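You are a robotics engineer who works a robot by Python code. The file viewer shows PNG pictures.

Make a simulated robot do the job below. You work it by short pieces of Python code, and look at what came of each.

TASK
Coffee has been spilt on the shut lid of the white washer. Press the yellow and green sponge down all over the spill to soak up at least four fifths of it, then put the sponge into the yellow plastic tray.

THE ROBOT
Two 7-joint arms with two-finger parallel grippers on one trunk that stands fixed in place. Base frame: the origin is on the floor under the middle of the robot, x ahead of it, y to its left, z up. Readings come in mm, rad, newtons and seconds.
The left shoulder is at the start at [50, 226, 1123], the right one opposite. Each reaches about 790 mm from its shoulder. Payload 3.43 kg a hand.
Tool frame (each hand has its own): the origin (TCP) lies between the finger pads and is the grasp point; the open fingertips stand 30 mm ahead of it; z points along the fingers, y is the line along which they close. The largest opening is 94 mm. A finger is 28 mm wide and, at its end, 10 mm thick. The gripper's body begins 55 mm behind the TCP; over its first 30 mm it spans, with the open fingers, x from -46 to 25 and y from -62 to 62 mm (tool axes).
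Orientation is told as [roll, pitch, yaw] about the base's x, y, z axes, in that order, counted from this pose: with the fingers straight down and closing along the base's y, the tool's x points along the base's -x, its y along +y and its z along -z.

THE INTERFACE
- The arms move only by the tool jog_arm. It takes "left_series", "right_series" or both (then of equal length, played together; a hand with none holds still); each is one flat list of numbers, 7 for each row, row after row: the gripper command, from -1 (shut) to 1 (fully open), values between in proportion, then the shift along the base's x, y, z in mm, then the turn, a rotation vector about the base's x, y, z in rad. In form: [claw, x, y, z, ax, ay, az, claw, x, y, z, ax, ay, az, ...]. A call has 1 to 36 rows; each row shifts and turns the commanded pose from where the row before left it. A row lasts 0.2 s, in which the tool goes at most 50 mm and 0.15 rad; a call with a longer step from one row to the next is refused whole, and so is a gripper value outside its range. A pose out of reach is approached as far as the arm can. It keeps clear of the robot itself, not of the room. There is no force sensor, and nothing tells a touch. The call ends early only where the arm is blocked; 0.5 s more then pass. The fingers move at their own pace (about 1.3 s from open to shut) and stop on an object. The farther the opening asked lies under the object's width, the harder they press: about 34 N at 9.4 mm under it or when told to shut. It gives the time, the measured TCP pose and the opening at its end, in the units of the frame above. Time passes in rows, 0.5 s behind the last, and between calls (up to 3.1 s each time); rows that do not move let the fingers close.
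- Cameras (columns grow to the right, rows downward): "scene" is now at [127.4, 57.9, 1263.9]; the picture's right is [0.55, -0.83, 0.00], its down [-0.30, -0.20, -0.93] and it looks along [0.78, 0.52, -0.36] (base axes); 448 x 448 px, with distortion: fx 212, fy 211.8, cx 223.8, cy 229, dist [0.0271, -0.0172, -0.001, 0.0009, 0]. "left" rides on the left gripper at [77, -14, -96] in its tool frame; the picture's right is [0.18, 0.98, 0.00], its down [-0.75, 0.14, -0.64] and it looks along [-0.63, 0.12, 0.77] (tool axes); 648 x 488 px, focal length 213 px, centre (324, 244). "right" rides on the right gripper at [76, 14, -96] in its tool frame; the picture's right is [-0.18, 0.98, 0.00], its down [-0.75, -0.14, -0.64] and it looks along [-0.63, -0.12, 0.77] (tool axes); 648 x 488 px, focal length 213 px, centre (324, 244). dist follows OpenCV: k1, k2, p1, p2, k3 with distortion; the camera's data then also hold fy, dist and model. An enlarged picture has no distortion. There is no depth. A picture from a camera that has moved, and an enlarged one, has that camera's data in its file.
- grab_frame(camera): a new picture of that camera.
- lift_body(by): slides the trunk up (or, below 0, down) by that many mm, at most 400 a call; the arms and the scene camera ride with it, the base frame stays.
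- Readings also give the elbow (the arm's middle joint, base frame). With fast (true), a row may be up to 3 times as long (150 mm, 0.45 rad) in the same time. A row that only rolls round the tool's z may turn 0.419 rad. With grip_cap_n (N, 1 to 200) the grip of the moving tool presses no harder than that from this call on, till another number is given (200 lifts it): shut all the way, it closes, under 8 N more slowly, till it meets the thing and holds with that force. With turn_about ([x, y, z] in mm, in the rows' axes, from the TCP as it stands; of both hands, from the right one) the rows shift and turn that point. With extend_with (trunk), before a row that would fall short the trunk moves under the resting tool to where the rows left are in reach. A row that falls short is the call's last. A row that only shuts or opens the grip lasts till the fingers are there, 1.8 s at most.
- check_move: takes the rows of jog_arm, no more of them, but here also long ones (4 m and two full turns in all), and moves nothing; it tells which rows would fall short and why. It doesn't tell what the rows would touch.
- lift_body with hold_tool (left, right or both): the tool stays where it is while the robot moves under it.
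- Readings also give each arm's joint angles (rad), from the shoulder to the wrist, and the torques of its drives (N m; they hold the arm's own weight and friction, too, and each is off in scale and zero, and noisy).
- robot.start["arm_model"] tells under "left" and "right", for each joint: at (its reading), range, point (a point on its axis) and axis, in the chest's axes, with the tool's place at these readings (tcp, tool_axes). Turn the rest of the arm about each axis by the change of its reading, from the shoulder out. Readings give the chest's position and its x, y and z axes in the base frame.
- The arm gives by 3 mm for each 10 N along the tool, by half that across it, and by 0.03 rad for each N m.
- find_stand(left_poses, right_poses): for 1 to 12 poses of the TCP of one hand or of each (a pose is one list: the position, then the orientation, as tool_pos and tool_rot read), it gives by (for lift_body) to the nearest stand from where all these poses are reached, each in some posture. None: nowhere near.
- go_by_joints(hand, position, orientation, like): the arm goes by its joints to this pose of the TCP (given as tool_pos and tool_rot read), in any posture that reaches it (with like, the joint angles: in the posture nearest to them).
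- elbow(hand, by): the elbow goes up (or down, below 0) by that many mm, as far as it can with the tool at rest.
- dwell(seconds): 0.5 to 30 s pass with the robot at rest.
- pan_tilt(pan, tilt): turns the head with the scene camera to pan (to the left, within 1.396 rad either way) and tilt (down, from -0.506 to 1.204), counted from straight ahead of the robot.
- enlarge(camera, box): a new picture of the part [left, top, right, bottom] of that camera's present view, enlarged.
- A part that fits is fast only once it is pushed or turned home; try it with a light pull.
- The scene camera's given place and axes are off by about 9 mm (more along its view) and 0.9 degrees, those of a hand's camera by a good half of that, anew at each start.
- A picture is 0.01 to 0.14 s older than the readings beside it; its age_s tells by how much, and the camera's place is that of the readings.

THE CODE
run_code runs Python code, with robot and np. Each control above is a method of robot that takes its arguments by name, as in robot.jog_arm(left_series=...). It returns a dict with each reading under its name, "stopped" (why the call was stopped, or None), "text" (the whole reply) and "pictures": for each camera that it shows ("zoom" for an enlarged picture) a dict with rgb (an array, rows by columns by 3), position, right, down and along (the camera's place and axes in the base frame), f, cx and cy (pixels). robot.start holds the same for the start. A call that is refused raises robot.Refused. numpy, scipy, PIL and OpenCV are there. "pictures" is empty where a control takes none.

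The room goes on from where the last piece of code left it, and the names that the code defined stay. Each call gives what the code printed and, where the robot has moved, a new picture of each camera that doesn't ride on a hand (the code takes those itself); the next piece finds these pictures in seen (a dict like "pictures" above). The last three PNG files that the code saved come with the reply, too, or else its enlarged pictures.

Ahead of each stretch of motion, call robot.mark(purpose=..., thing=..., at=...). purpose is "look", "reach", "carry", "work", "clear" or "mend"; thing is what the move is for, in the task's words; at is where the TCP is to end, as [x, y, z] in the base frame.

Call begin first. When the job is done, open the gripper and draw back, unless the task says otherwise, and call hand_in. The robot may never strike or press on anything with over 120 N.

Request:
begin()

```text
The code runs in /workdir/runs/start0.
clock: 0.0
left_tool_pos: [275.9, 302.1, 1226.8]
left_tool_rot: [0.001, 0.0, -0.002]
left_grip_width: 94.0
left_joint angles: [0.082, 2.222, 0.606, 1.899, -0.686, 1.871, -2.485]
left_joint torques: [3.97, 6.34, 5.34, -3.78, 0.01, 0.05, 0.0]
left_elbow: [53.2, 459.4, 1315.1]
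right_tool_pos: [345.4, 36.1, 1286.0]
right_tool_rot: [0.001, -0.002, 0.001]
right_grip_width: 94.1
right_joint angles: [2.351, 0.019, -1.41, 1.11, -0.885, 2.011, -1.826]
right_joint torques: [10.53, 4.08, 3.32, -3.34, 0.0, 0.1, 0.12]
right_elbow: [263.8, -213.1, 1340.0]
trunk travel left (down, up): [-150.0, 117.0]
chest position: [-0.9, 0.1, 1122.7]
chest axes: [[1.0, -0.0002, 0.0], [0.0002, 1.0, 0.0], [0.0, 0.0, 1.0]]
head pan, tilt: [0.585, 0.368]
at 0 s; pictures: scene
```

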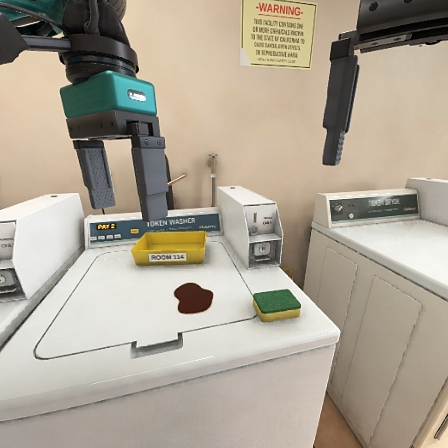

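```python
from PIL import Image
import json
print(robot.start.keys())
for k,v in robot.start.items():
    if k not in ('pictures','text'): print(k, v)
sc=robot.start['pictures']['scene']
print({k:v for k,v in sc.items() if k!='rgb'})
L=robot.grab_frame(camera='left')['pictures']['left']
R=robot.grab_frame(camera='right')['pictures']['right']
for p in (L,R): print({k:v for k,v in p.items() if k!='rgb'})
Z=robot.enlarge(camera='scene',box=[110,200,330,380])['pictures']['zoom']
print({k:v for k,v in Z.items() if k!='rgb'},Z['rgb'].shape)
Image.fromarray(L['rgb']).save('L0.png');Image.fromarray(R['rgb']).save('R0.png');Image.fromarray(Z['rgb']).save('Z0.png')
```

```text
dict_keys(['stopped', 'text', 'clock', 'left_tool_pos', 'left_tool_rot', 'left_grip_width', 'left_joint angles', 'left_joint torques', 'left_elbow', 'right_tool_pos', 'right_tool_rot', 'right_grip_width', 'right_joint angles', 'right_joint torques', 'right_elbow', 'trunk travel left (down, up)', 'chest position', 'chest axes', 'head pan, tilt', 'pictures', 'arm_model'])
stopped None
clock 0.0
left_tool_pos [275.9, 302.1, 1226.8]
left_tool_rot [0.001, 0.0, -0.002]
left_grip_width 94.0
left_joint angles [0.082, 2.222, 0.606, 1.899, -0.686, 1.871, -2.485]
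left_joint torques [3.97, 6.34, 5.34, -3.78, 0.01, 0.05, 0.0]
left_elbow [53.2, 459.4, 1315.1]
right_tool_pos [345.4, 36.1, 1286.0]
right_tool_rot [0.001, -0.002, 0.001]
right_grip_width 94.1
right_joint angles [2.351, 0.019, -1.41, 1.11, -0.885, 2.011, -1.826]
right_joint torques [10.53, 4.08, 3.32, -3.34, 0.0, 0.1, 0.12]
right_elbow [263.8, -213.1, 1340.0]
trunk travel left (down, up) [-150.0, 117.0]
chest position [-0.9, 0.1, 1122.7]
chest axes [[1.0, -0.0002, 0.0], [0.0002, 1.0, 0.0], [0.0, 0.0, 1.0]]
head pan, tilt [0.585, 0.368]
arm_model {'left': {'at': [0.08273, 2.22163, 0.60493, 1.89909, -0.68626, 1.87152, -2.4857], 'range': [[-1.15192, 2.96706], [-0.40143, 2.56563], [-2.56563, 2.56563], [0.03491, 2.51327], [-2.86234, 2.86234], [-2.00713, 2.00713], [-3.00197, 3.00197]], 'point': [[50.0, 161.2, 0.0], [50.0, 225.6, 0.0], [45.4, 298.1, 55.0], [50.4, 460.4, 193.8], [125.7, 418.4, 236.5], [277.0, 301.9, 295.8], [277.0, 301.9, 240.8]], 'axis': [[0.0, -1.0, 0.0], [0.9966, 0.0, 0.0826], [0.05, -0.7955, -0.6038], [0.6208, 0.4984, -0.6051], [-0.7567, 0.5827, -0.2965], [0.6101, 0.7923, 0.0], [-0.0002, 0.0002, 1.0]], 'slides': [False, False, False, False, False, False, False], 'tcp': [277.0, 301.9, 105.8], 'tool_axes': [[-1.0, 0.0003, -0.0002], [0.0003, 1.0, -0.0002], [0.0002, -0.0002, -1.0]]}, 'right': {'at': [2.35113, 0.0199, -1.4097, 1.10968, -0.88471, 2.00992, -1.82492], 'range': [[-1.15192, 2.96706], [-0.40143, 2.56563], [-2.56563, 2.56563], [0.03491, 2.51327], [-2.86234, 2.86234], [-2.00713, 2.00713], [-3.00197, 3.00197]], 'point': [[50.0, -161.2, 0.0], [50.0, -225.6, 0.0], [114.8, -227.4, 64.1], [263.9, -211.9, 216.2], [298.9, -138.7, 267.9], [344.4, 36.2, 353.3], [344.5, 36.3, 298.3]], 'axis': [[0.0, -1.0, 0.0], [0.7035, 0.0, -0.7107], [0.7106, -0.0198, 0.7034], [-0.6967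, -0.1603, 0.6993], [0.2276, 0.875, 0.4274], [-0.9677, 0.252, -0.0004], [0.001, 0.0022, -1.0]], 'slides': [False, False, False, False, False, False, False], 'tcp': [344.6, 36.6, 163.3], 'tool_axes': [[-1.0, 0.0006, -0.001], [0.0006, 1.0, 0.0022], [0.001, 0.0022, -1.0]]}}
{'position': array([ 127.4,   57.9, 1263.9]), 'right': array([ 0.5522, -0.8337,  0.    ]), 'down': array([-0.2995, -0.1983, -0.9333]), 'along': array([ 0.7781,  0.5153, -0.3592]), 'f': 212.0, 'cx': 223.8, 'cy': 229.0, 'fy': 211.8, 'dist': array([ 0.0271, -0.0172, -0.001 ,  0.0009,  0.    ]), 'model': 'radial', 'age_s': 0.074}
{'position': array([ 199.9,  286.3, 1324.7]), 'right': array([-1.834e-01,  9.830e-01, -7.000e-04]), 'down': array([0.7531, 0.141 , 0.6425]), 'along': array([ 0.6317,  0.1174, -0.7662]), 'f': 212.7, 'cx': 324.0, 'cy': 244.0, 'age_s': 0.079}
{'position': array([ 268.3,   50.7, 1384.1]), 'right': array([0.1837, 0.983 , 0.0028]), 'down': array([ 0.7529, -0.1425,  0.6426]), 'along': array([ 0.632 , -0.116 , -0.7662]), 'f': 212.7, 'cx': 324.0, 'cy': 244.0, 'age_s': 0.072}
{'position': array([ 127.4,   57.9, 1263.9]), 'right': array([ 0.5522, -0.8337,  0.    ]), 'down': array([-0.2995, -0.1983, -0.9333]), 'along': array([ 0.7781,  0.5153, -0.3592]), 'f': 434.6, 'cx': 231.9, 'cy': 99.8, 'age_s': 0.074} (448, 448, 3)
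at 0 s; pictures: L0.png, R0.png, Z0.png
```

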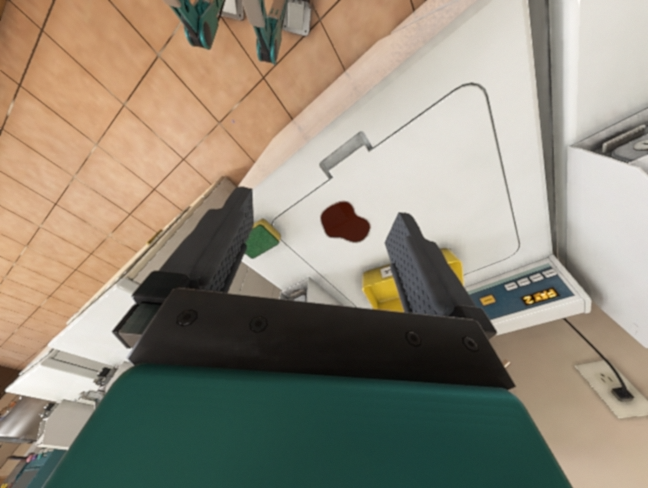

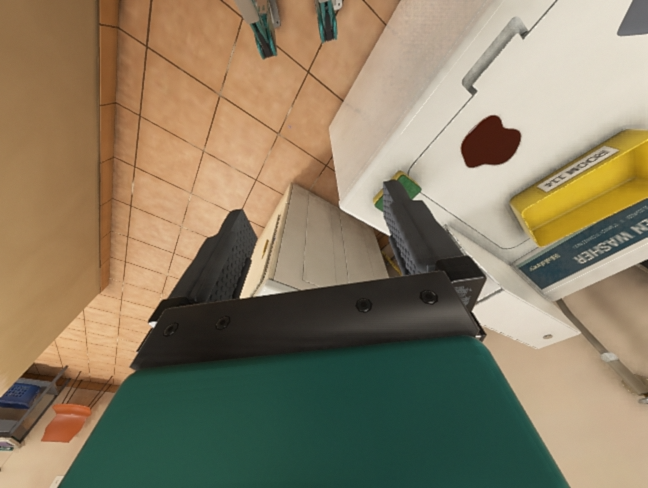

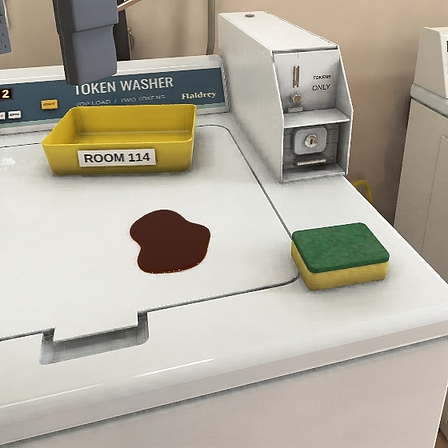

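```python
import cv2
def zoom(cam,box,name):
    z=robot.enlarge(camera=cam,box=box)['pictures']['zoom']
    Image.fromarray(z['rgb']).save(name)
    print(name,z['rgb'].shape,z['f'],z['cx'],z['cy'])
    return z
Zs=zoom('scene',[236,266,316,346],'Zs.png')
Zl=zoom('left',[230,120,390,280],'Zl.png')
Zr=zoom('right',[365,40,535,210],'Zr.png')
```

```text
Zs.png (448, 448, 3) 1193.4 -68.1 -207.9
Zl.png (488, 648, 3) 648.6 366.7 378.2
Zr.png (488, 648, 3) 610.5 -37.7 585.6
at 0 s; pictures: Zs.png, Zl.png, Zr.png
```

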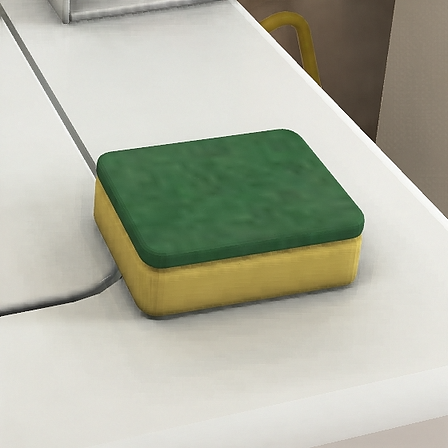

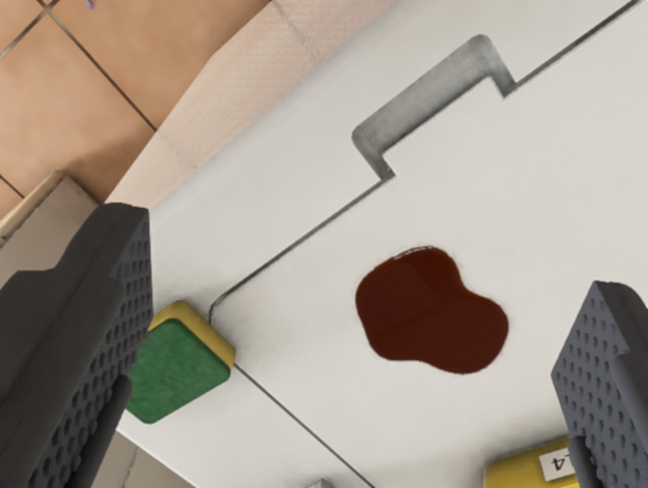

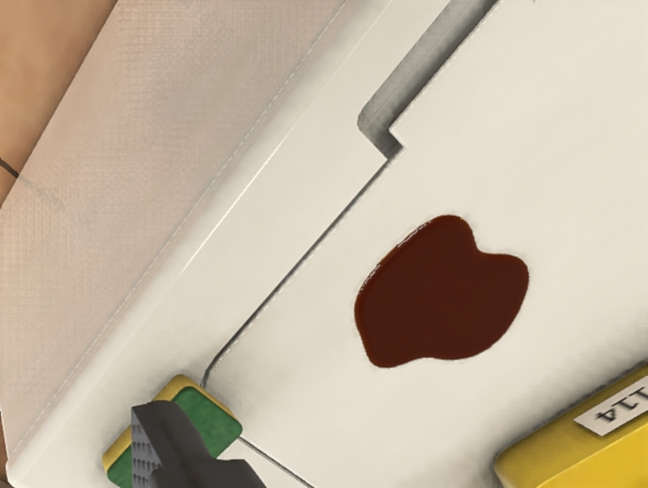

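```python
def ray(p,u,v):
    if 'dist' in p and p.get('dist') is not None:
        K=np.array([[p['f'],0,p['cx']],[0,p.get('fy',p['f']),p['cy']],[0,0,1.]])
        x,y=cv2.undistortPoints(np.array([[[u,v]]],float),K,np.array(p['dist'],float))[0,0]
    else:
        x=(u-p['cx'])/p['f']; y=(v-p['cy'])/p['f']
    d=np.array(p['along'])+x*np.array(p['right'])+y*np.array(p['down'])
    return np.array(p['position'],float),d/np.linalg.norm(d)
def tri(*obs):
    A=np.zeros((3,3));b=np.zeros(3);rs=[]
    for p,u,v in obs:
        o,d=ray(p,u,v);M=np.eye(3)-np.outer(d,d);A+=M;b+=M@o;rs.append((M,o))
    X=np.linalg.solve(A,b)
    return X.round(1),[round(float(np.linalg.norm(M@(X-o))),1) for M,o in rs]
def onz(p,u,v,z):
    o,d=ray(p,u,v);return o+d*(z-o[2])/d[2]
def proj(p,X):
    X=np.atleast_2d(np.array(X,float))-np.array(p['position'])
    x=X@np.array(p['right']);y=X@np.array(p['down']);w=X@np.array(p['along'])
    x=x/w;y=y/w
    if p.get('dist') is not None:
        k1,k2,p1,p2,k3=p['dist'];r2=x*x+y*y;g=1+k1*r2+k2*r2*r2+k3*r2**3
        x,y=x*g+2*p1*x*y+p2*(r2+2*x*x),y*g+p1*(r2+2*y*y)+2*p2*x*y
    return np.stack([p['f']*x+p['cx'],p.get('fy',p['f'])*y+p['cy']],1)
def spillmask(rgb):
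    r=rgb.astype(int)
    m=((r[...,0]<140)&(r[...,0]>r[...,1]*1.7)&(r[...,0]>r[...,2]*1.7)&(r[...,0]>35)).astype(np.uint8)
    m=cv2.morphologyEx(m,cv2.MORPH_CLOSE,np.ones((3,3),np.uint8))
    return m
def outline(p):
    m=spillmask(p['rgb'])
    cs,_=cv2.findContours(m,cv2.RETR_EXTERNAL,cv2.CHAIN_APPROX_NONE)
    return max(cs,key=cv2.contourArea)[:,0,:].astype(float)
Zsp=zoom('scene',[120,260,230,370],'Zsp.png')
cons={n:(p,outline(p)) for n,p in dict(s=Zsp,l=Zl,r=Zr).items()}
for z in range(880,1000,10):
    out=[]
    for n,(p,c) in cons.items():
        P=np.array([onz(p,u,v,z)[:2] for u,v in c],np.float32)
        M=cv2.moments(P);out.append((n,round(M['m10']/M['m00'],1),round(M['m01']/M['m00'],1),round(M['m00'])))
    print(z,out)
print(tri((Zl,394,176),(Zr,403,147),(Z,147,312)))
print(tri((Zl,517,87),(Z,54,329)))
```

```text
Zsp.png (448, 448, 3) 866.6 422.5 -125.9
880 [('s', 478.5, 392.4, 10077), ('l', 492.5, 394.4, 10534), ('r', 469.7, 389.8, 9892)]
890 [('s', 469.3, 383.7, 9559), ('l', 486.0, 392.0, 10066), ('r', 465.7, 383.0, 9504)]
900 [('s', 460.2, 375.0, 9055), ('l', 479.4, 389.6, 9608), ('r', 461.7, 376.3, 9123)]
910 [('s', 451.1, 366.2, 8564), ('l', 472.8, 387.1, 9161), ('r', 457.7, 369.6, 8750)]
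920 [('s', 441.9, 357.5, 8087), ('l', 466.2, 384.7, 8724), ('r', 453.7, 362.9, 8385)]
930 [('s', 432.8, 348.8, 7623), ('l', 459.6, 382.3, 8299), ('r', 449.7, 356.1, 8027)]
940 [('s', 423.6, 340.1, 7174), ('l', 453.1, 379.8, 7883), ('r', 445.7, 349.4, 7678)]
950 [('s', 414.5, 331.4, 6737), ('l', 446.5, 377.4, 7479), ('r', 441.7, 342.7, 7336)]
960 [('s', 405.3, 322.7, 6315), ('l', 439.9, 375.0, 7085), ('r', 437.8, 336.0, 7002)]
970 [('s', 396.2, 314.0, 5906), ('l', 433.3, 372.5, 6702), ('r', 433.8, 329.2, 6675)]
980 [('s', 387.0, 305.3, 5511), ('l', 426.7, 370.1, 6329), ('r', 429.8, 322.5, 6357)]
990 [('s', 377.9, 296.5, 5130), ('l', 420.2, 367.7, 5967), ('r', 425.8, 315.8, 6046)]
(array([368.7, 333.6, 886.2]), [8.5, 9.4, 6.0])
(array([309.7, 408.1, 867.7]), [1.1, 1.1])
at 0 s; pictures: Zsp.png
```

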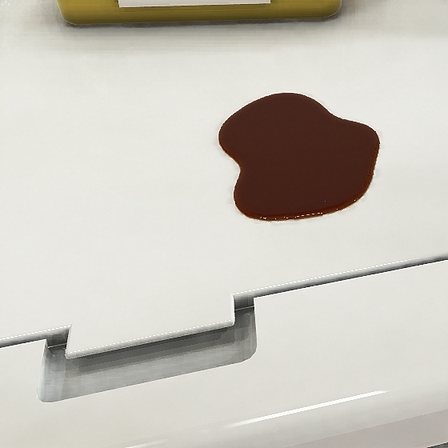

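```python
def rect(p,z,x0,x1,y0,y1,s=1.0):
    # image: up = +x, left = +y
    H=int((x1-x0)*s);W=int((y1-y0)*s)
    xs=x1-(np.arange(H)+.5)/s;ys=y1-(np.arange(W)+.5)/s
    XX,YY=np.meshgrid(xs,ys,indexing='ij')
    P=np.stack([XX.ravel(),YY.ravel(),np.full(XX.size,z)],1)
    uv=proj(p,P).astype(np.float32)
    im=cv2.remap(p['rgb'],uv[:,0].reshape(H,W),uv[:,1].reshape(H,W),cv2.INTER_CUBIC).copy()
    for x in range(int(np.ceil(x0/50)*50),int(x1),50):
        r=int((x1-x)*s);cv2.line(im,(0,r),(8,r),(0,0,255),1);cv2.putText(im,str(x),(10,r+4),0,0.35,(0,0,255),1)
    for y in range(int(np.ceil(y0/50)*50),int(y1),50):
        c=int((y1-y)*s);cv2.line(im,(c,0),(c,8),(0,0,255),1);cv2.putText(im,str(y),(c-10,20),0,0.35,(0,0,255),1)
    for x in range(int(np.ceil(x0/50)*50),int(x1),50):
        for y in range(int(np.ceil(y0/50)*50),int(y1),50):
            cv2.circle(im,(int((y1-y)*s),int((x1-x)*s)),1,(0,0,255),-1)
    return im
for n,p in dict(s=Z,l=L,r=R).items():
    Image.fromarray(rect(p,875,200,900,50,800,1.1)).save(f'rect_{n}.png')
```

```text
at 0 s; pictures: rect_s.png, rect_l.png, rect_r.png
```

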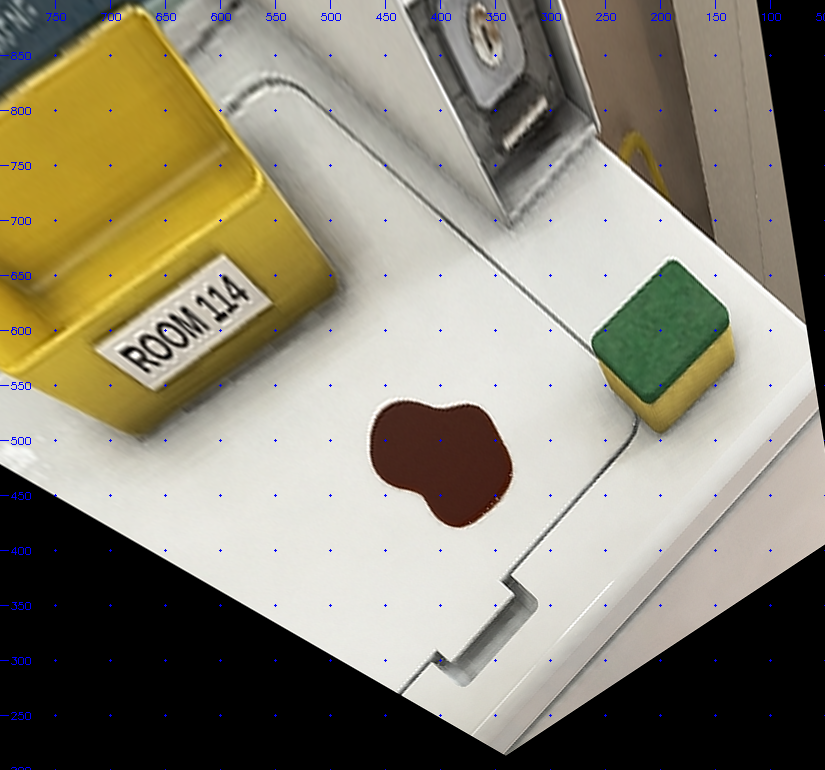

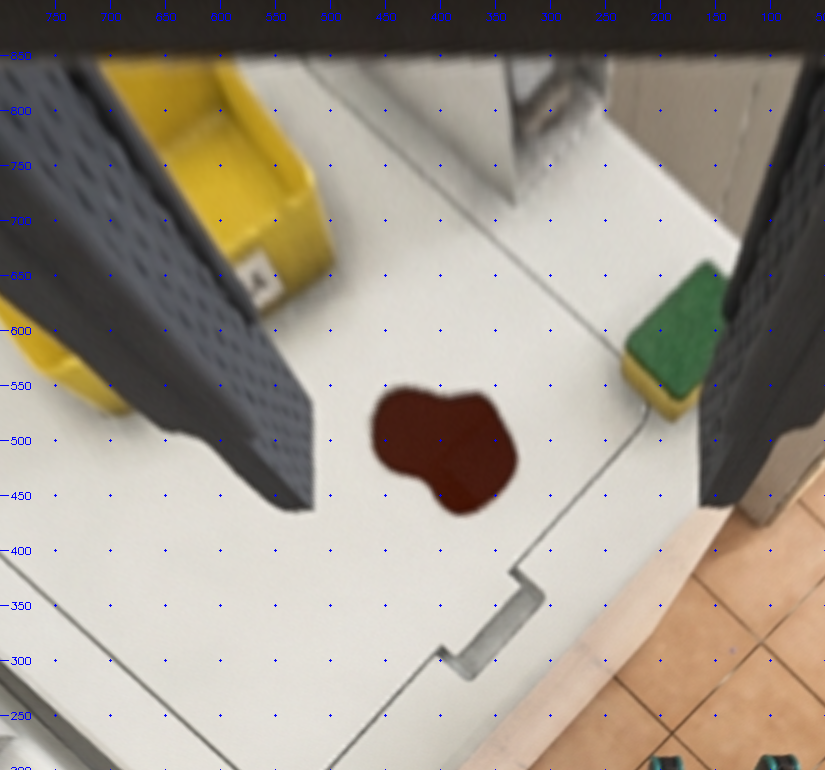

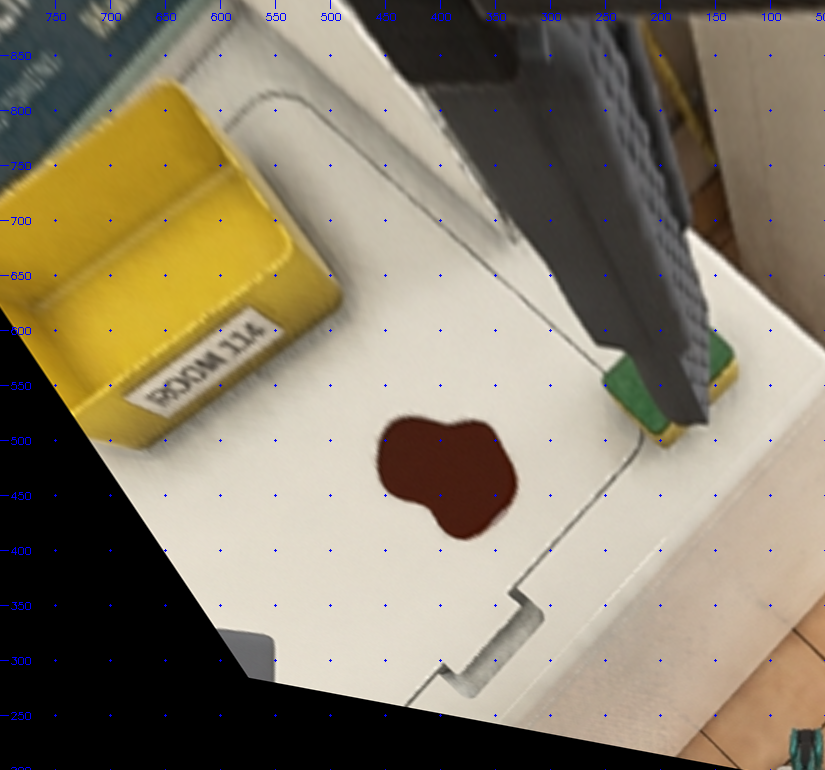

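```python
def greenmask(rgb):
    r=rgb.astype(int)
    m=((r[...,1]>r[...,0]*1.2)&(r[...,1]>r[...,2]*1.12)&(r[...,1]>40)).astype(np.uint8)
    return cv2.morphologyEx(m,cv2.MORPH_OPEN,np.ones((3,3),np.uint8))
m=greenmask(Zs['rgb']);cs,_=cv2.findContours(m,cv2.RETR_EXTERNAL,cv2.CHAIN_APPROX_NONE);cg=max(cs,key=cv2.contourArea)[:,0,:].astype(float)
for z in (895,905,915):
    P=np.array([onz(Zs,u,v,z)[:2] for u,v in cg],np.float32);print(z,cv2.minAreaRect(P))
# height of the sponge: front edge bottom vs top
for zb in (870,880):
    b=onz(Zs,255,302,zb); print('bottom',b)
    for h in (25,30,35,40): print(h,proj(Zs,b+[0,0,h]))
Zt=zoom('scene',[120,195,230,285],'Zt.png')
Ztr=zoom('right',[495,110,648,263],'Ztr.png')
Ztl=zoom('left',[350,220,490,330],'Ztl.png')
```

```text
895 ((574.008056640625, 191.32945251464844), (77.70606994628906, 108.15030670166016), 45.20580291748047)
905 ((561.9016723632812, 187.7124786376953), (75.59963989257812, 105.21862030029297), 45.205780029296875)
915 ((549.7952270507812, 184.09552001953125), (73.49323272705078, 102.28689575195312), 45.205806732177734)
bottom [542.95388248 164.3603252  870.        ]
25 [[260.71015264 256.46946099]]
30 [[261.8705503  247.16535424]]
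35 [[263.03916724 237.79534502]]
40 [[264.2160911  228.35873065]]
bottom [532.40415203 161.65760052 880.        ]
25 [[260.86082297 255.26138133]]
30 [[262.05265013 245.70527175]]
35 [[263.25314469 236.07966671]]
40 [[264.46240155 226.38380532]]
Zt.png (448, 448, 3) 866.6 422.5 179.1
Ztr.png (488, 648, 3) 678.3 -385.4 427.4
Ztl.png (488, 648, 3) 943.5 -101.9 106.5
at 0 s; pictures: Zt.png, Ztr.png, Ztl.png
```

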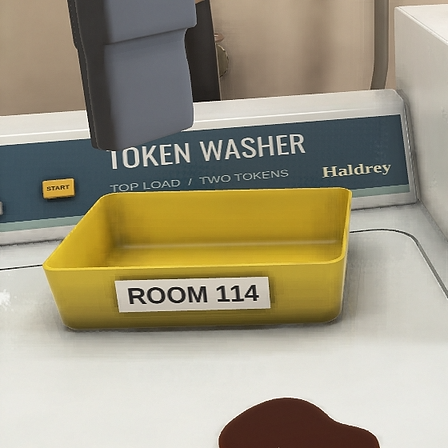

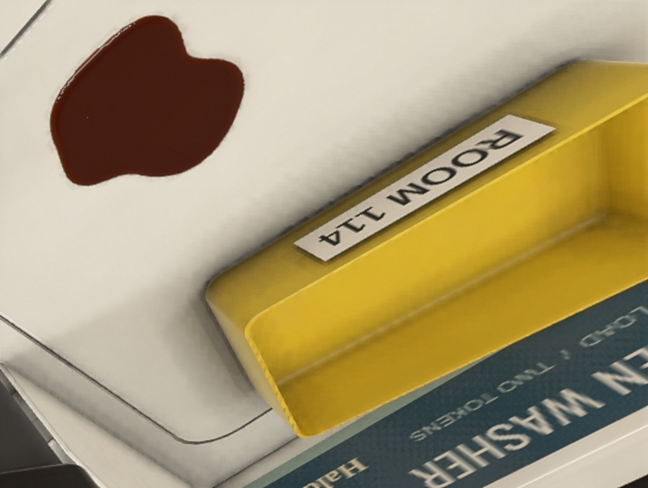

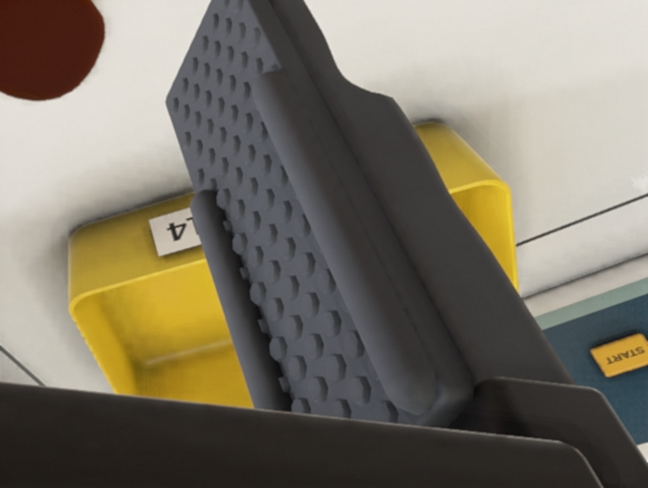

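```python
from scipy.optimize import least_squares
from scipy.spatial.transform import Rotation as Rot
def camR(p): return np.stack([p['right'],p['down'],p['along']],1).astype(float)
def fix(p,e):
    q=dict(p);Rm=camR(p)
    u,_,vt=np.linalg.svd(Rm);Rm=u@vt
    R2=Rm@Rot.from_rotvec(e[3:]).as_matrix()
    q['position']=np.array(p['position'])+Rm@e[:3];q['right'],q['down'],q['along']=R2.T
    return q
def centroid_px(p,z=875):
    c=outline(p);P=np.array([onz(p,u,v,z)[:2] for u,v in c],np.float32);M=cv2.moments(P)
    return tuple(proj(p,[M['m10']/M['m00'],M['m01']/M['m00'],z])[0])
feats={
 'lab_tr':(0,[('s',Zt,269,277),('r',Ztr,327,262),('l',Ztl,160,256)]),
 'lab_br':(0,[('s',Zt,270,307),('r',Ztr,294,241),('l',Ztl,149,219)]),
 'lab_tl':(0,[('s',Zt,114,281),('r',Ztr,556,128)]),
 'lab_bl':(0,[('s',Zt,119,312),('r',Ztr,510,115)]),
 'start':(0,[('s',Zt,58.5,188),('l',Ztl,622,355)]),
 'spill':(1,[('s',Zsp,*centroid_px(Zsp)),('r',Zr,*centroid_px(Zr)),('l',Zl,*centroid_px(Zl))]),
 'n1':(1,[('s',Zsp,233,294),('r',Zr,404,147),('l',Zl,396,176)]),
 'n2':(1,[('s',Zsp,70,325),('l',Zl,504,98)]),
}
sig={'s':(5.5,0.009),'l':(3,0.0052),'r':(3,0.0052)}
def BA(feats,z0=875,verbose=True):
    names=list(feats);X0=[tri(*[(o[1],o[2],o[3]) for o in feats[n][1]])[0] for n in names]
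    x0=np.r_[np.zeros(18),z0,np.ravel(X0)]
    def res(x):
        E={k:x[6*i:6*i+6] for i,k in enumerate('slr')};r=[]
        for k in 'slr': r+=list(E[k][:3]/sig[k][0])+list(E[k][3:]/sig[k][1])
        for i,n in enumerate(names):
            X=x[19+3*i:22+3*i]
            if feats[n][0]: r.append((X[2]-x[18])/1.0)
            for k,p,u,v in feats[n][1]:
                r+=list((proj(fix(p,E[k]),X)[0]-[u,v])/(p['f']*0.002))
        return np.array(r)
    s=least_squares(res,x0,x_scale=np.r_[np.tile([1,1,1,.002,.002,.002],3),np.ones(len(x0)-18)])
    C=np.linalg.inv(s.jac.T@s.jac)
    E={k:s.x[6*i:6*i+6] for i,k in enumerate('slr')}
    if verbose:
        print('cost',s.cost,'z',s.x[18],'+-',C[18,18]**.5)
        for k in E: print(k,E[k][:3].round(1),np.degrees(E[k][3:]).round(2))
        for i,n in enumerate(names): print(n,s.x[19+3*i:22+3*i].round(1),np.sqrt(np.diag(C)[19+3*i:22+3*i]).round(1))
    return E,s.x[18]
E,zl=BA(feats)
q=fix(Zs,E['s'])
for z in (zl+30,zl+35):
    P=np.array([onz(q,u,v,z)[:2] for u,v in cg],np.float32);print(z,cv2.minAreaRect(P))
qt=fix(Zt,E['s'])
print('rim',tri((qt,346,259),(fix(Ztr,E['r']),247,326),(fix(Ztl,E['l']),72,301)), tri((qt,43,266),(fix(Ztl,E['l']),508,184)),tri((qt,350,190),(fix(Ztr,E['r']),303,438)))
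yaw=np.radians(-45)
print(robot.find_stand(left_poses=[[555,180,1020,0,0,yaw],[555,180,915,0,0,yaw],[480,390,915,0,0,yaw],[630,620,1020,0,0,-0.94],[630,620,925,0,0,-0.94]])['text'])
```

```text
cost 8.275890527017205 z 899.9631306998025 +- 8.97585648340495
s [ 1.2 -3.  -4. ] [ 0.64 -0.19 -0.02]
l [-1.  -4.2  1.9] [ 0.45 -0.11 -0.22]
r [ 2.5  3.2 -1.1] [-0.2   0.15  0.46]
lab_tr [584.1 512.9 947.4] [8.8 8.5 9.3]
lab_br [580.6 509.7 920.7] [ 8.8  8.5 10. ]
lab_tl [512.3 615.1 944.6] [ 8.  12.1 10.4]
lab_bl [512.3 614.8 916.4] [ 8.1 12.2 11.2]
start [628.  855.6 938.2] [16.8 25.8 15.2]
spill [470.1 384.8 899.9] [5.8 5.2 9. ]
n1 [363.5 334.1 899.9] [4.  4.3 8.9]
n2 [302.8 389.1 900.1] [3.2 5.2 9. ]
929.9631306998025 ((543.3057250976562, 183.11129760742188), (73.0765380859375, 100.4344482421875), 45.46760177612305)
934.9631306998025 ((537.133544921875, 181.22381591796875), (71.99606323242188, 98.94942474365234), 45.46760559082031)
rim (array([624.7, 468.3, 957.1]), [3.8, 1.6, 2.2]) (array([488.4, 673.6, 952. ]), [0.0, 0.0]) (array([754.3, 561.4, 957.5]), [0.1, 0.1])
by: None
at 0 s; pictures: scene
```

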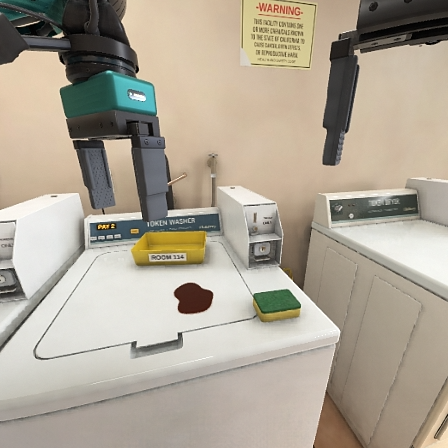

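```python
for nm,ps in dict(pre=[538,181,1050,0,0,yaw],g=[538,181,942,0,0,yaw],sp=[470,385,942,0,0,yaw],sp2=[500,420,942,0,0,yaw],tr1=[620,620,1030,0,0,-0.94],tr2=[620,620,950,0,0,-0.94],tr3=[610,590,1020,0,0,-0.94],tr4=[610,590,950,0,0,-0.94],tr5=[630,550,1020,0,0,-0.94],tr6=[630,550,950,0,0,-0.94]).items():
    print(nm,robot.find_stand(left_poses=[ps])['text'])
r=robot.check_move(left_series=[1,538-276,181-302,1050-1227,0,0,yaw, 1,0,0,-108,0,0,0, 1,0,0,40,0,0,0, 1,-68,204,0,0,0,0, 1,0,0,-40,0,0,0, 1,0,0,80,0,0,0, 1,150,195,0,0,0,-0.16, 1,0,0,-70,0,0,0])
print(r['text'])
qr=fix(Ztr,E['r']);ql=fix(Ztl,E['l'])
for nm,(u,v) in dict(fr=(346,262),fl=(41,268),br=(352,189),bl=(103,192)).items(): print(nm,onz(qt,u,v,956))
```

```text
pre by: 100.0
g by: 0.0
sp by: 0.0
sp2 by: 0.0
tr1 by: None
tr2 by: None
tr3 by: None
tr4 by: None
tr5 by: None
tr6 by: None
left hand would fall short: row 1, 2, 3, 4, 5, 6, 7, 8 (row 1: joint 1, 7 at its end (1 is at the shoulder); short by 47.0 mm and 0.105 rad; no clear posture reaches the last pose from here; with extend_with the robot looks for a place from which the rows are in reach)
fr [626.22596881 464.97025364 956.        ]
fl [480.75769473 663.89714706 956.        ]
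br [760.70538562 564.00907715 956.        ]
bl [617.30345707 765.07261133 956.        ]
at 0 s; pictures: scene
```

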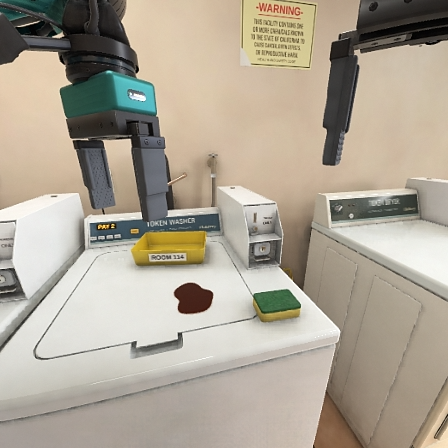

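```python
R0=np.diag([-1.,1,-1])
def Rof(rpy): return Rot.from_euler('xyz',rpy)
def toolR(rpy): return Rof(rpy).as_matrix()@R0
d=np.radians
for lean in (20,25,30,35):
    out=[]
    for dist in (45,55,65,75):
        c=np.array([553.5,564.4])+dist*np.array([0.807,0.59])
        out.append((dist,robot.find_stand(left_poses=[[*c,1025,0,d(lean),d(216-360)],[*c,946,0,d(lean),d(216-360)]])['text']))
    print(lean,out)
def seg(p0,r0,p1,r1,g=1):
    rv=(Rof(r1)*Rof(r0).inv()).as_rotvec()
    return [g,*(np.array(p1,float)-p0),*rv]
st=robot.start
for lean in (25,30):
    W=[(st['left_tool_pos'],st['left_tool_rot']),([501,218,1034],[0,d(lean),d(135)]),([531,188,943],[0,d(lean),d(135)]),([531,188,990],[0,d(lean),d(135)]),
     ([450,370,980],[0,d(lean),d(135)]),([450,370,938],[0,d(lean),d(135)]),([490,420,960],[0,d(lean),d(135)]),([490,420,938],[0,d(lean),d(135)]),([520,480,1025],[0,d(lean),d(170)]),([602,600,1025],[0,d(lean),d(216)]),([602,600,946],[0,d(lean),d(216)])]
    rows=[]
    for a,b in zip(W[:-1],W[1:]): rows+=seg(np.array(a[0],float),a[1],b[0],b[1])
    print(lean,robot.check_move(left_series=[float(x) for x in rows])['text'])
```

```text
20 [(45, 'by: None'), (55, 'by: None'), (65, 'by: None'), (75, 'by: None')]
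25 [(45, 'by: None'), (55, 'by: None'), (65, 'by: None'), (75, 'by: None')]
30 [(45, 'by: 0.0'), (55, 'by: None'), (65, 'by: None'), (75, 'by: None')]
35 [(45, 'by: 0.0'), (55, 'by: 0.0'), (65, 'by: 0.0'), (75, 'by: None')]
25 left hand would fall short: row 10 (row 10: joint 1, 2 at its end (1 is at the shoulder); short by 49.0 mm and 0.0 rad; another posture of the arm reaches the last pose; with extend_with the robot looks for a place from which the rows are in reach)
30 every row is in reach
at 0 s; pictures: scene
```

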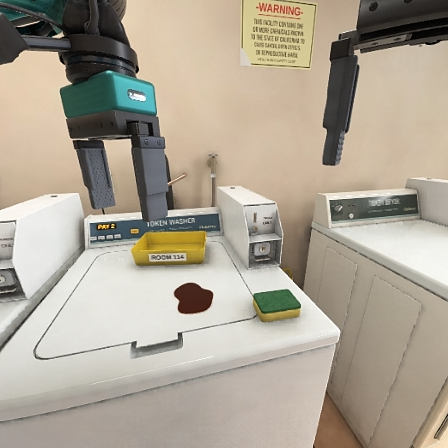

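```python
cmd={'p':np.array(st['left_tool_pos'],float),'R':Rof([0,0,0])}
def prof(n,ramp=3):
    v=np.array([min(1,(i+.7)/ramp,(n-i-.3)/ramp) for i in range(n)]);return np.r_[0,np.cumsum(v)/v.sum()]
def rows_from(poses,gs,p=None,Rc=None):
    p=cmd['p'].copy() if p is None else p;Rc=cmd['R'] if Rc is None else Rc;out=[]
    for (pp,RR),g in zip(poses,gs):
        out.append([g,*(np.array(pp)-p),*(RR*Rc.inv()).as_rotvec()]);p=np.array(pp,float);Rc=RR
    return np.array(out)
def line(p0,Ra,p1,Rb,n,ramp=3):
    rv=(Rb*Ra.inv()).as_rotvec()
    return [(np.array(p0)+s*(np.array(p1,float)-p0),Rot.from_rotvec(s*rv)*Ra) for s in prof(n,ramp)[1:]]
def play(poses,g,check=True,**kw):
    gs=[g]*len(poses) if np.isscalar(g) else g
    rw=rows_from(poses,gs);flat=[float(x) for x in rw.ravel()]
    if check:
        t=robot.check_move(left_series=flat)['text']
        if 'every row is in reach' not in t: print('CHECK',t);return None
    r=robot.jog_arm(left_series=flat,**kw)
    cmd['p']=np.array(poses[-1][0],float);cmd['R']=poses[-1][1]
    show(r);return r
def show(r):
    print('stopped',r['stopped'],'t',r['clock'],'pos',r['left_tool_pos'],'err',(np.array(r['left_tool_pos'])-cmd['p']).round(1),'rot',r['left_tool_rot'],'w',r['left_grip_width'])
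    print('  q',r['left_joint angles'],'tau',r['left_joint torques'],'elbow',r['left_elbow'],'chest',r['chest position'])
Rg=Rof([0,d(30),d(135.4)])
robot.mark(purpose='reach',thing='yellow and green sponge',at=[532,186,942])
r=play(line(cmd['p'],cmd['R'],[497,221,1029],Rg,20),1)
if r is not None:
    print(r['text'])
    L1=robot.grab_frame(camera='left')['pictures']['left'];Image.fromarray(L1['rgb']).save('L1.png');r1=r
```

```text
stopped None t 4.5 pos [498.9, 219.9, 1030.3] err [ 1.9 -1.1  1.3] rot [-0.001, 0.52, 2.363] w 94.0
  q [-0.604, 2.389, 0.487, 1.845, -0.827, 0.66, -0.279] tau [9.98, 4.41, 7.13, -2.82, -0.04, -0.52, -0.01] elbow [192.6, 426.3, 1298.0] chest [-0.9, 0.0, 1122.4]
clock: 4.5
left_tool_pos: [498.9, 219.9, 1030.3]
left_tool_rot: [-0.001, 0.52, 2.363]
left_grip_width: 94.0
left_joint angles: [-0.604, 2.389, 0.487, 1.845, -0.827, 0.66, -0.279]
left_joint torques: [9.98, 4.41, 7.13, -2.82, -0.04, -0.52, -0.01]
left_elbow: [192.6, 426.3, 1298.0]
right_tool_pos: [345.4, 36.1, 1286.0]
right_tool_rot: [0.001, -0.002, 0.001]
right_grip_width: 94.1
right_joint angles: [2.351, 0.019, -1.41, 1.108, -0.885, 2.011, -1.826]
right_joint torques: [10.17, 4.24, 3.2, -3.6, 0.01, 0.05, 0.06]
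right_elbow: [263.8, -213.1, 1340.0]
left joints allow a turn about the tool's z of: [2.967, -3.491]
trunk travel left (down, up): [-150.0, 117.0]
chest position: [-0.9, 0.0, 1122.4]
chest axes: [[1.0, 0.0, 0.0], [0.0, 1.0, 0.0001], [0.0, -0.0001, 1.0]]
head pan, tilt: [0.585, 0.368]
at 4 s; pictures: scene, L1.png
```

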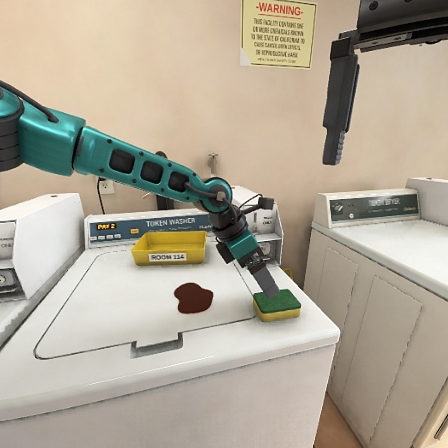

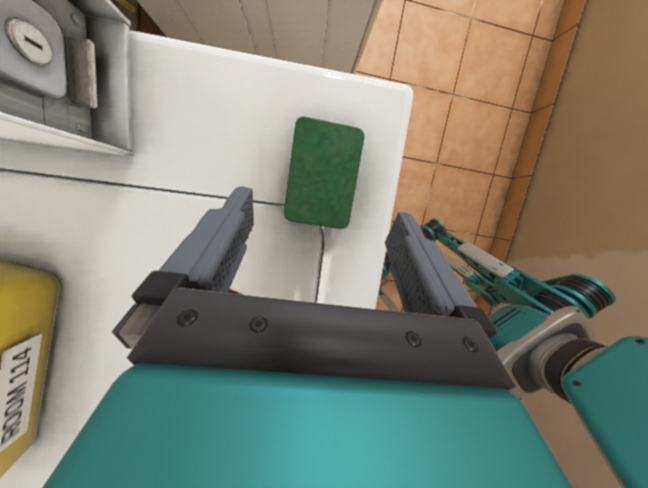

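```python
A1=zoom('left',[245,95,405,255],'A1.png')
S1=zoom('scene',[230,245,310,325],'S1.png')
A2=zoom('left',[0,240,220,488],'A2.png')
```

```text
A1.png (488, 648, 3) 648.6 320.9 454.4
S1.png (448, 448, 3) 1190.8 -34.3 -89.9
A2.png (488, 648, 3) 418.5 637.5 7.9
at 4 s; pictures: A1.png, S1.png, A2.png
```

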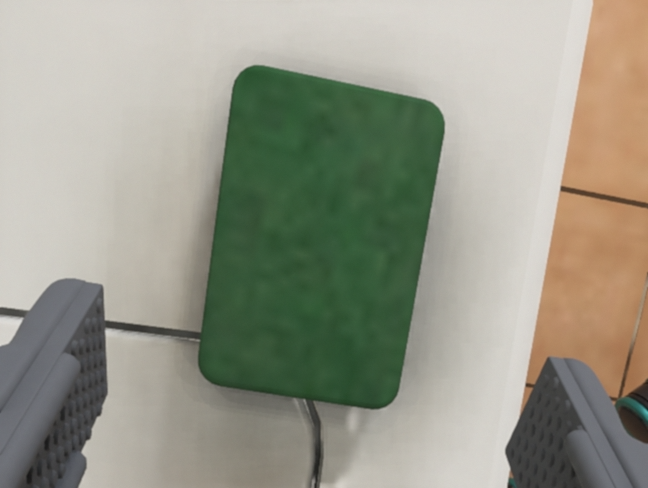

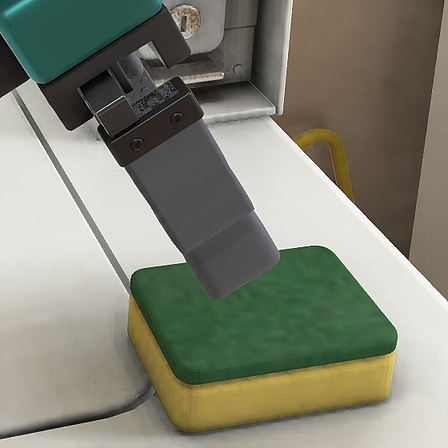

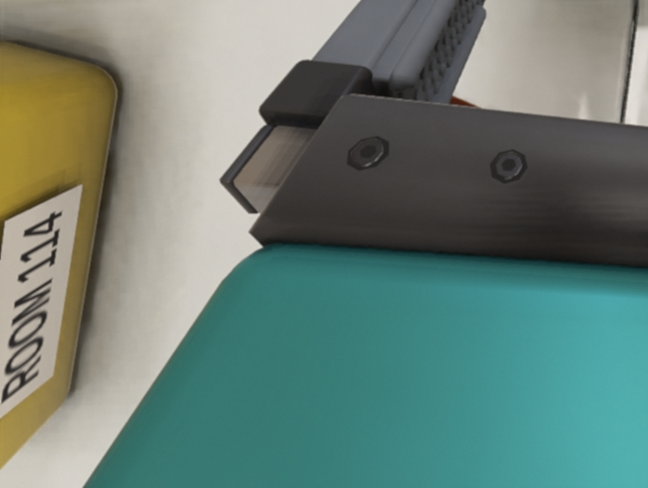

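```python
A3=zoom('left',[40,10,280,230],'A3.png')
S2=zoom('scene',[225,205,305,285],'S2.png')
B1=zoom('right',[330,120,490,280],'B1.png')
```

```text
A3.png (488, 648, 3) 471.7 687.8 519.1
S2.png (448, 448, 3) 1188.2 -6.0 134.3
B1.png (488, 648, 3) 648.6 61.7 378.2
at 4 s; pictures: A3.png, S2.png, B1.png
```

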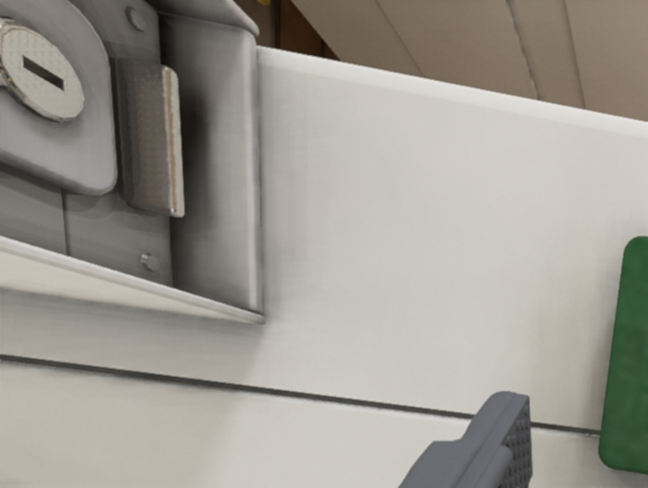

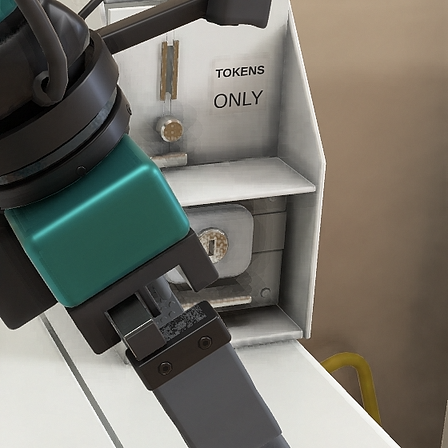

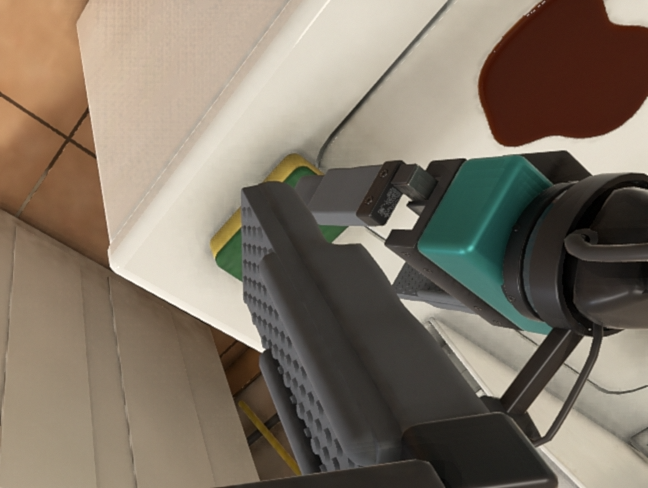

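```python
feats['lab_br'][1].append(('l',A2,83,184));feats['lab_tr'][1].append(('l',A2,5,222));feats['lab_bl'][1].append(('l',A2,53,375))
feats['lock']=(0,[('s',S2,214,246),('l',A3,44,74)])
feats['screw']=(0,[('s',S2,265,293),('l',A3,136,19)])
feats['boxc']=(1,[('s',Z,281,183),('l',A3,265,322)])
def gcon(p,box=None):
    m=greenmask(p['rgb'])
    if box: 
        mm=np.zeros_like(m);mm[box[1]:box[3],box[0]:box[2]]=1;m=m*mm
    cs,_=cv2.findContours(m,cv2.RETR_EXTERNAL,cv2.CHAIN_APPROX_NONE);return max(cs,key=cv2.contourArea)[:,0,:].astype(float)
def rrect(c,Ls,Ws,th,rr,n=8):
    pts=[]
    for k,(sx,sy) in enumerate([(1,1),(-1,1),(-1,-1),(1,-1)]):
        for a in np.linspace(k*np.pi/2,(k+1)*np.pi/2,n): pts.append([sx*(Ls/2-rr)+rr*np.cos(a),sy*(Ws/2-rr)+rr*np.sin(a)])
    pts=np.array(pts)@np.array([[np.cos(th),np.sin(th)],[-np.sin(th),np.cos(th)]]);return pts+c
def sup(P,angs): 
    D=np.stack([np.cos(angs),np.sin(angs)]);return (P@D).max(0)
angs=np.radians(np.arange(0,360,10))
sil=[('l',A1,angs,sup(gcon(A1),angs)+.5),('s',Zs,angs,sup(gcon(Zs),angs)+.5)]
a2=np.radians(np.arange(-100,100,10));sil.append(('l',Zl,a2,sup(gcon(Zl,(100,290,260,440)),a2)+.5))
p1=np.array(r1['left_tool_pos']);T1=toolR(r1['left_tool_rot'])
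def BA2():
    names=list(feats);X0=[tri(*[(o[1],o[2],o[3]) for o in feats[n][1]])[0] for n in names]
    # 18 cam, z, sponge(cx,cy,ztop,L,W,th,r,t), hw, pose noise start(6) pre(6)
    x0=np.r_[np.zeros(18),900,[537,181,935,100,72,-0.78,9,7],12,np.zeros(12),np.ravel(X0)];o=40
    startL=[id(Zl),id(Ztl)]
    def res(x):
        E={k:x[6*i:6*i+6] for i,k in enumerate('slr')};r=[]
        for k in 'slr': r+=list(E[k][:3]/sig[k][0])+list(E[k][3:]/sig[k][1])
        n0=x[28:34];n1=x[34:40];r+=list(n0[:3]/.6)+list(n0[3:]/.002)+list(n1[:3]/.6)+list(n1[3:]/.002)
        def F(k,p): return fix(p,E[k]+((n0 if id(p) in startL else n1) if k=='l' else 0))
        for i,n in enumerate(names):
            X=x[o+3*i:o+3+3*i]
            if feats[n][0]: r.append((X[2]-x[18])/1.5)
            for k,p,u,v in feats[n][1]:
                r+=list((proj(F(k,p),X)[0]-[u,v])/(p['f']*0.0025))
        cx,cy,zt,Ls,Ws,th,rr,t=x[19:27];r.append((t-7)/1);r.append((zt-x[18]-34)/1.5)
        M=np.r_[np.c_[rrect([cx,cy],Ls-3,Ws-3,th,rr-1.5),np.full(32,zt)],np.c_[rrect([cx,cy],Ls,Ws,th,rr),np.full(32,zt-1.5)],np.c_[rrect([cx,cy],Ls,Ws,th,rr),np.full(32,zt-t)]]
        for k,p,an,sv in sil: r+=list((sup(proj(F(k,p),M),an)-sv)/(p['f']*0.004))
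        hw=x[27];r.append((hw-12.5)/2)
        for Xt,uv in [((hw,-47,30),(103,285)),((-hw,-47,30),(107,396)),((hw,47,30),(549,357)),((-hw,47,30),(506,455))]:
            r+=list((proj(fix(A1,E['l']),p1+T1@np.array(Xt))[0]-uv)/6)
        r+=list((proj(F('s',S1),p1+T1@np.array([0,55,30]))[0]-[250,281])/7)
        return np.array(r)
    xs=np.ones(len(x0));xs[[3,4,5,9,10,11,15,16,17,24,31,32,33,37,38,39]]=.002
    s=least_squares(res,x0,x_scale=xs,loss='soft_l1',f_scale=2)
    C=np.linalg.inv(s.jac.T@s.jac);sd=np.sqrt(np.diag(C))
    E={k:s.x[6*i:6*i+6] for i,k in enumerate('slr')}
    print('cost',s.cost,'z',s.x[18],'+-',sd[18]);print('sponge',s.x[19:28].round(2),sd[19:28].round(2),np.degrees(s.x[24]))
    for k in E: print(k,E[k][:3].round(1),np.degrees(E[k][3:]).round(2))
    for i,n in enumerate(names): print(n,s.x[o+3*i:o+3+3*i].round(1),sd[o+3*i:o+3+3*i].round(1))
    print(res(s.x).round(1))
    return E,s.x
E,xx=BA2()
```

```text
cost 12.84455835165209 z 909.0803945081512 +- 2.4524079386915822
sponge [ 5.3662e+02  1.8448e+02  9.4252e+02  9.4420e+01  6.4310e+01 -7.8000e-01
  7.6300e+00  7.0700e+00  1.3640e+01] [0.94 0.86 2.11 1.11 0.96 0.01 1.23 0.83 0.74] -44.43230222032768
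s [ 0.7 -5.6 -0. ] [ 0.66 -0.29  0.12]
l [-1.4 -4.1  3.1] [ 0.26 -0.16 -0.1 ]
r [ 5.3  2.9 -0.7] [-0.16  0.28  0.36]
lab_tr [574.2 504.8 958.3] [1.7 2.2 2.3]
lab_br [574.  504.7 929.7] [1.7 2.2 2.6]
lab_tl [505.1 605.3 955. ] [3.9 7.  5.3]
lab_bl [503.9 602.5 929.4] [1.8 3.1 2.9]
start [616.9 837.6 950.1] [11.2 15.4  9.2]
spill [465.7 382.1 909. ] [1.7 1.6 2.7]
n1 [361.4 332.5 909. ] [1.3 1.4 2.7]
n2 [302.1 386.4 909.2] [1.4 1.7 2.8]
lock [712.6 298.5 970.3] [5.8 2.7 5.4]
screw [754.2 279.1 927.1] [6.5 2.1 6.1]
boxc [661.9 324.3 909.6] [2.  1.5 2.8]
[ 0.1 -1.  -0.   1.3 -0.6  0.2 -0.5 -1.4  1.   0.9 -0.6 -0.3  1.8  1.
 -0.2 -0.5  0.9  1.2  0.  -0.2  0.1  0.4  0.1 -0.7  0.   0.  -0.1 -0.1
 -0.2  0.5 -0.6 -0.6 -0.3 -0.6 -0.4 -0.4 -0.2 -0.1 -0.1  0.4  0.3  1.
 -0.  -0.3  0.1  0.1 -0.1 -0.1 -0.   0.  -0.1 -0.5 -0.1 -0.2 -0.  -0.1
  0.5 -0.3  0.2 -0.4 -0.   0.  -0.2  0.1  0.1 -0.  -0.3 -0.   0.5  0.2
  0.5  0.2 -0.1 -0.4  0.1 -0.1  0.2 -0.   0.2 -0.6 -0.1  0.1 -0.1  0.3
 -0.  -0.   0.1  0.3 -0.3  0.7 -0.1 -0.1  0.1 -0.4  0.3 -0.1 -0.2 -0.1
 -0.1 -0.   0.1  0.2  0.2  0.1 -0.   0.1  0.1 -0.1 -0.  -0.  -0.  -0.1
  0.1 -0.1 -0.  -0.  -0.1 -0.   0.   0.  -0.   0.2 -0.1 -0.1 -0.1  0.
  0.  -0.  -0.1  0.   0.  -0.2 -0.   0.  -0.  -0.  -0.  -0.  -0.1  0.
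 -0.1 -0.1 -0.1 -0.1 -0.1 -0.1 -0.1 -0.1 -0.2 -0.1 -0.2 -0.2 -0.3 -0.3
 -0.3 -0.3 -0.2  0.   0.   0.   0.  -0.  -0.  -0.1 -0.1 -0.   0.3  0.3
  0.1  0.  -0.1 -0.1  0.1  0.2  0.1  0.  -0.  -0.1 -0.   0.1  0.1  0.1
  0.3  0.4  0.6  1.   0.6  0.4 -0.2  0.2 -0.2 -0.4  0.4 -0.7 -0.1 -0.7
 -1. ]
at 4 s; pictures: none, as the robot has not moved
```

```python
q=fix(Zs,E['s']);th=xx[24];ul=np.array([np.cos(th),np.sin(th),0]);uw=np.array([-np.sin(th),np.cos(th),0])
o,dd=ray(q,255,302);c0=np.array([xx[19],xx[20],0])-uw*xx[23]/2
print('bottom edge',o+dd*((c0-o)@uw)/(dd@uw))
cmd['p']=np.array(r1['left_tool_pos'],float)
G=np.array([xx[19],xx[20],952.0])-7*ul
Rg=Rof([0,d(30),d(135.4)])
robot.mark(purpose='reach',thing='yellow and green sponge',at=[float(v) for v in G])
r=play(line(cmd['p'],cmd['R'],G,Rg,6,2),1)
r2a=r
L2=robot.grab_frame(camera='left')['pictures']['left'];Image.fromarray(L2['rgb']).save('L2.png')
A4=zoom('left',[200,90,450,330],'A4.png')
S3=zoom('scene',[236,256,316,336],'S3.png')
```

```text
bottom edge [514.22231226 161.40222282 910.54174011]
stopped None t 6.1 pos [531.6, 190.3, 952.2] err [-0.   0.9  0.2] rot [-0.001, 0.52, 2.361] w 94.0
  q [-0.901, 2.484, 0.576, 1.745, -0.965, 0.499, -0.185] tau [12.28, 2.71, 7.21, -2.35, -0.01, -0.53, 0.05] elbow [254.5, 405.1, 1266.3] chest [0.2, 0.5, 1124.8]
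A4.png (488, 648, 3) 432.4 322.0 313.1
S3.png (448, 448, 3) 1192.1 -67.8 -151.7
at 6 s; pictures: scene, L2.png, A4.png, S3.png
```

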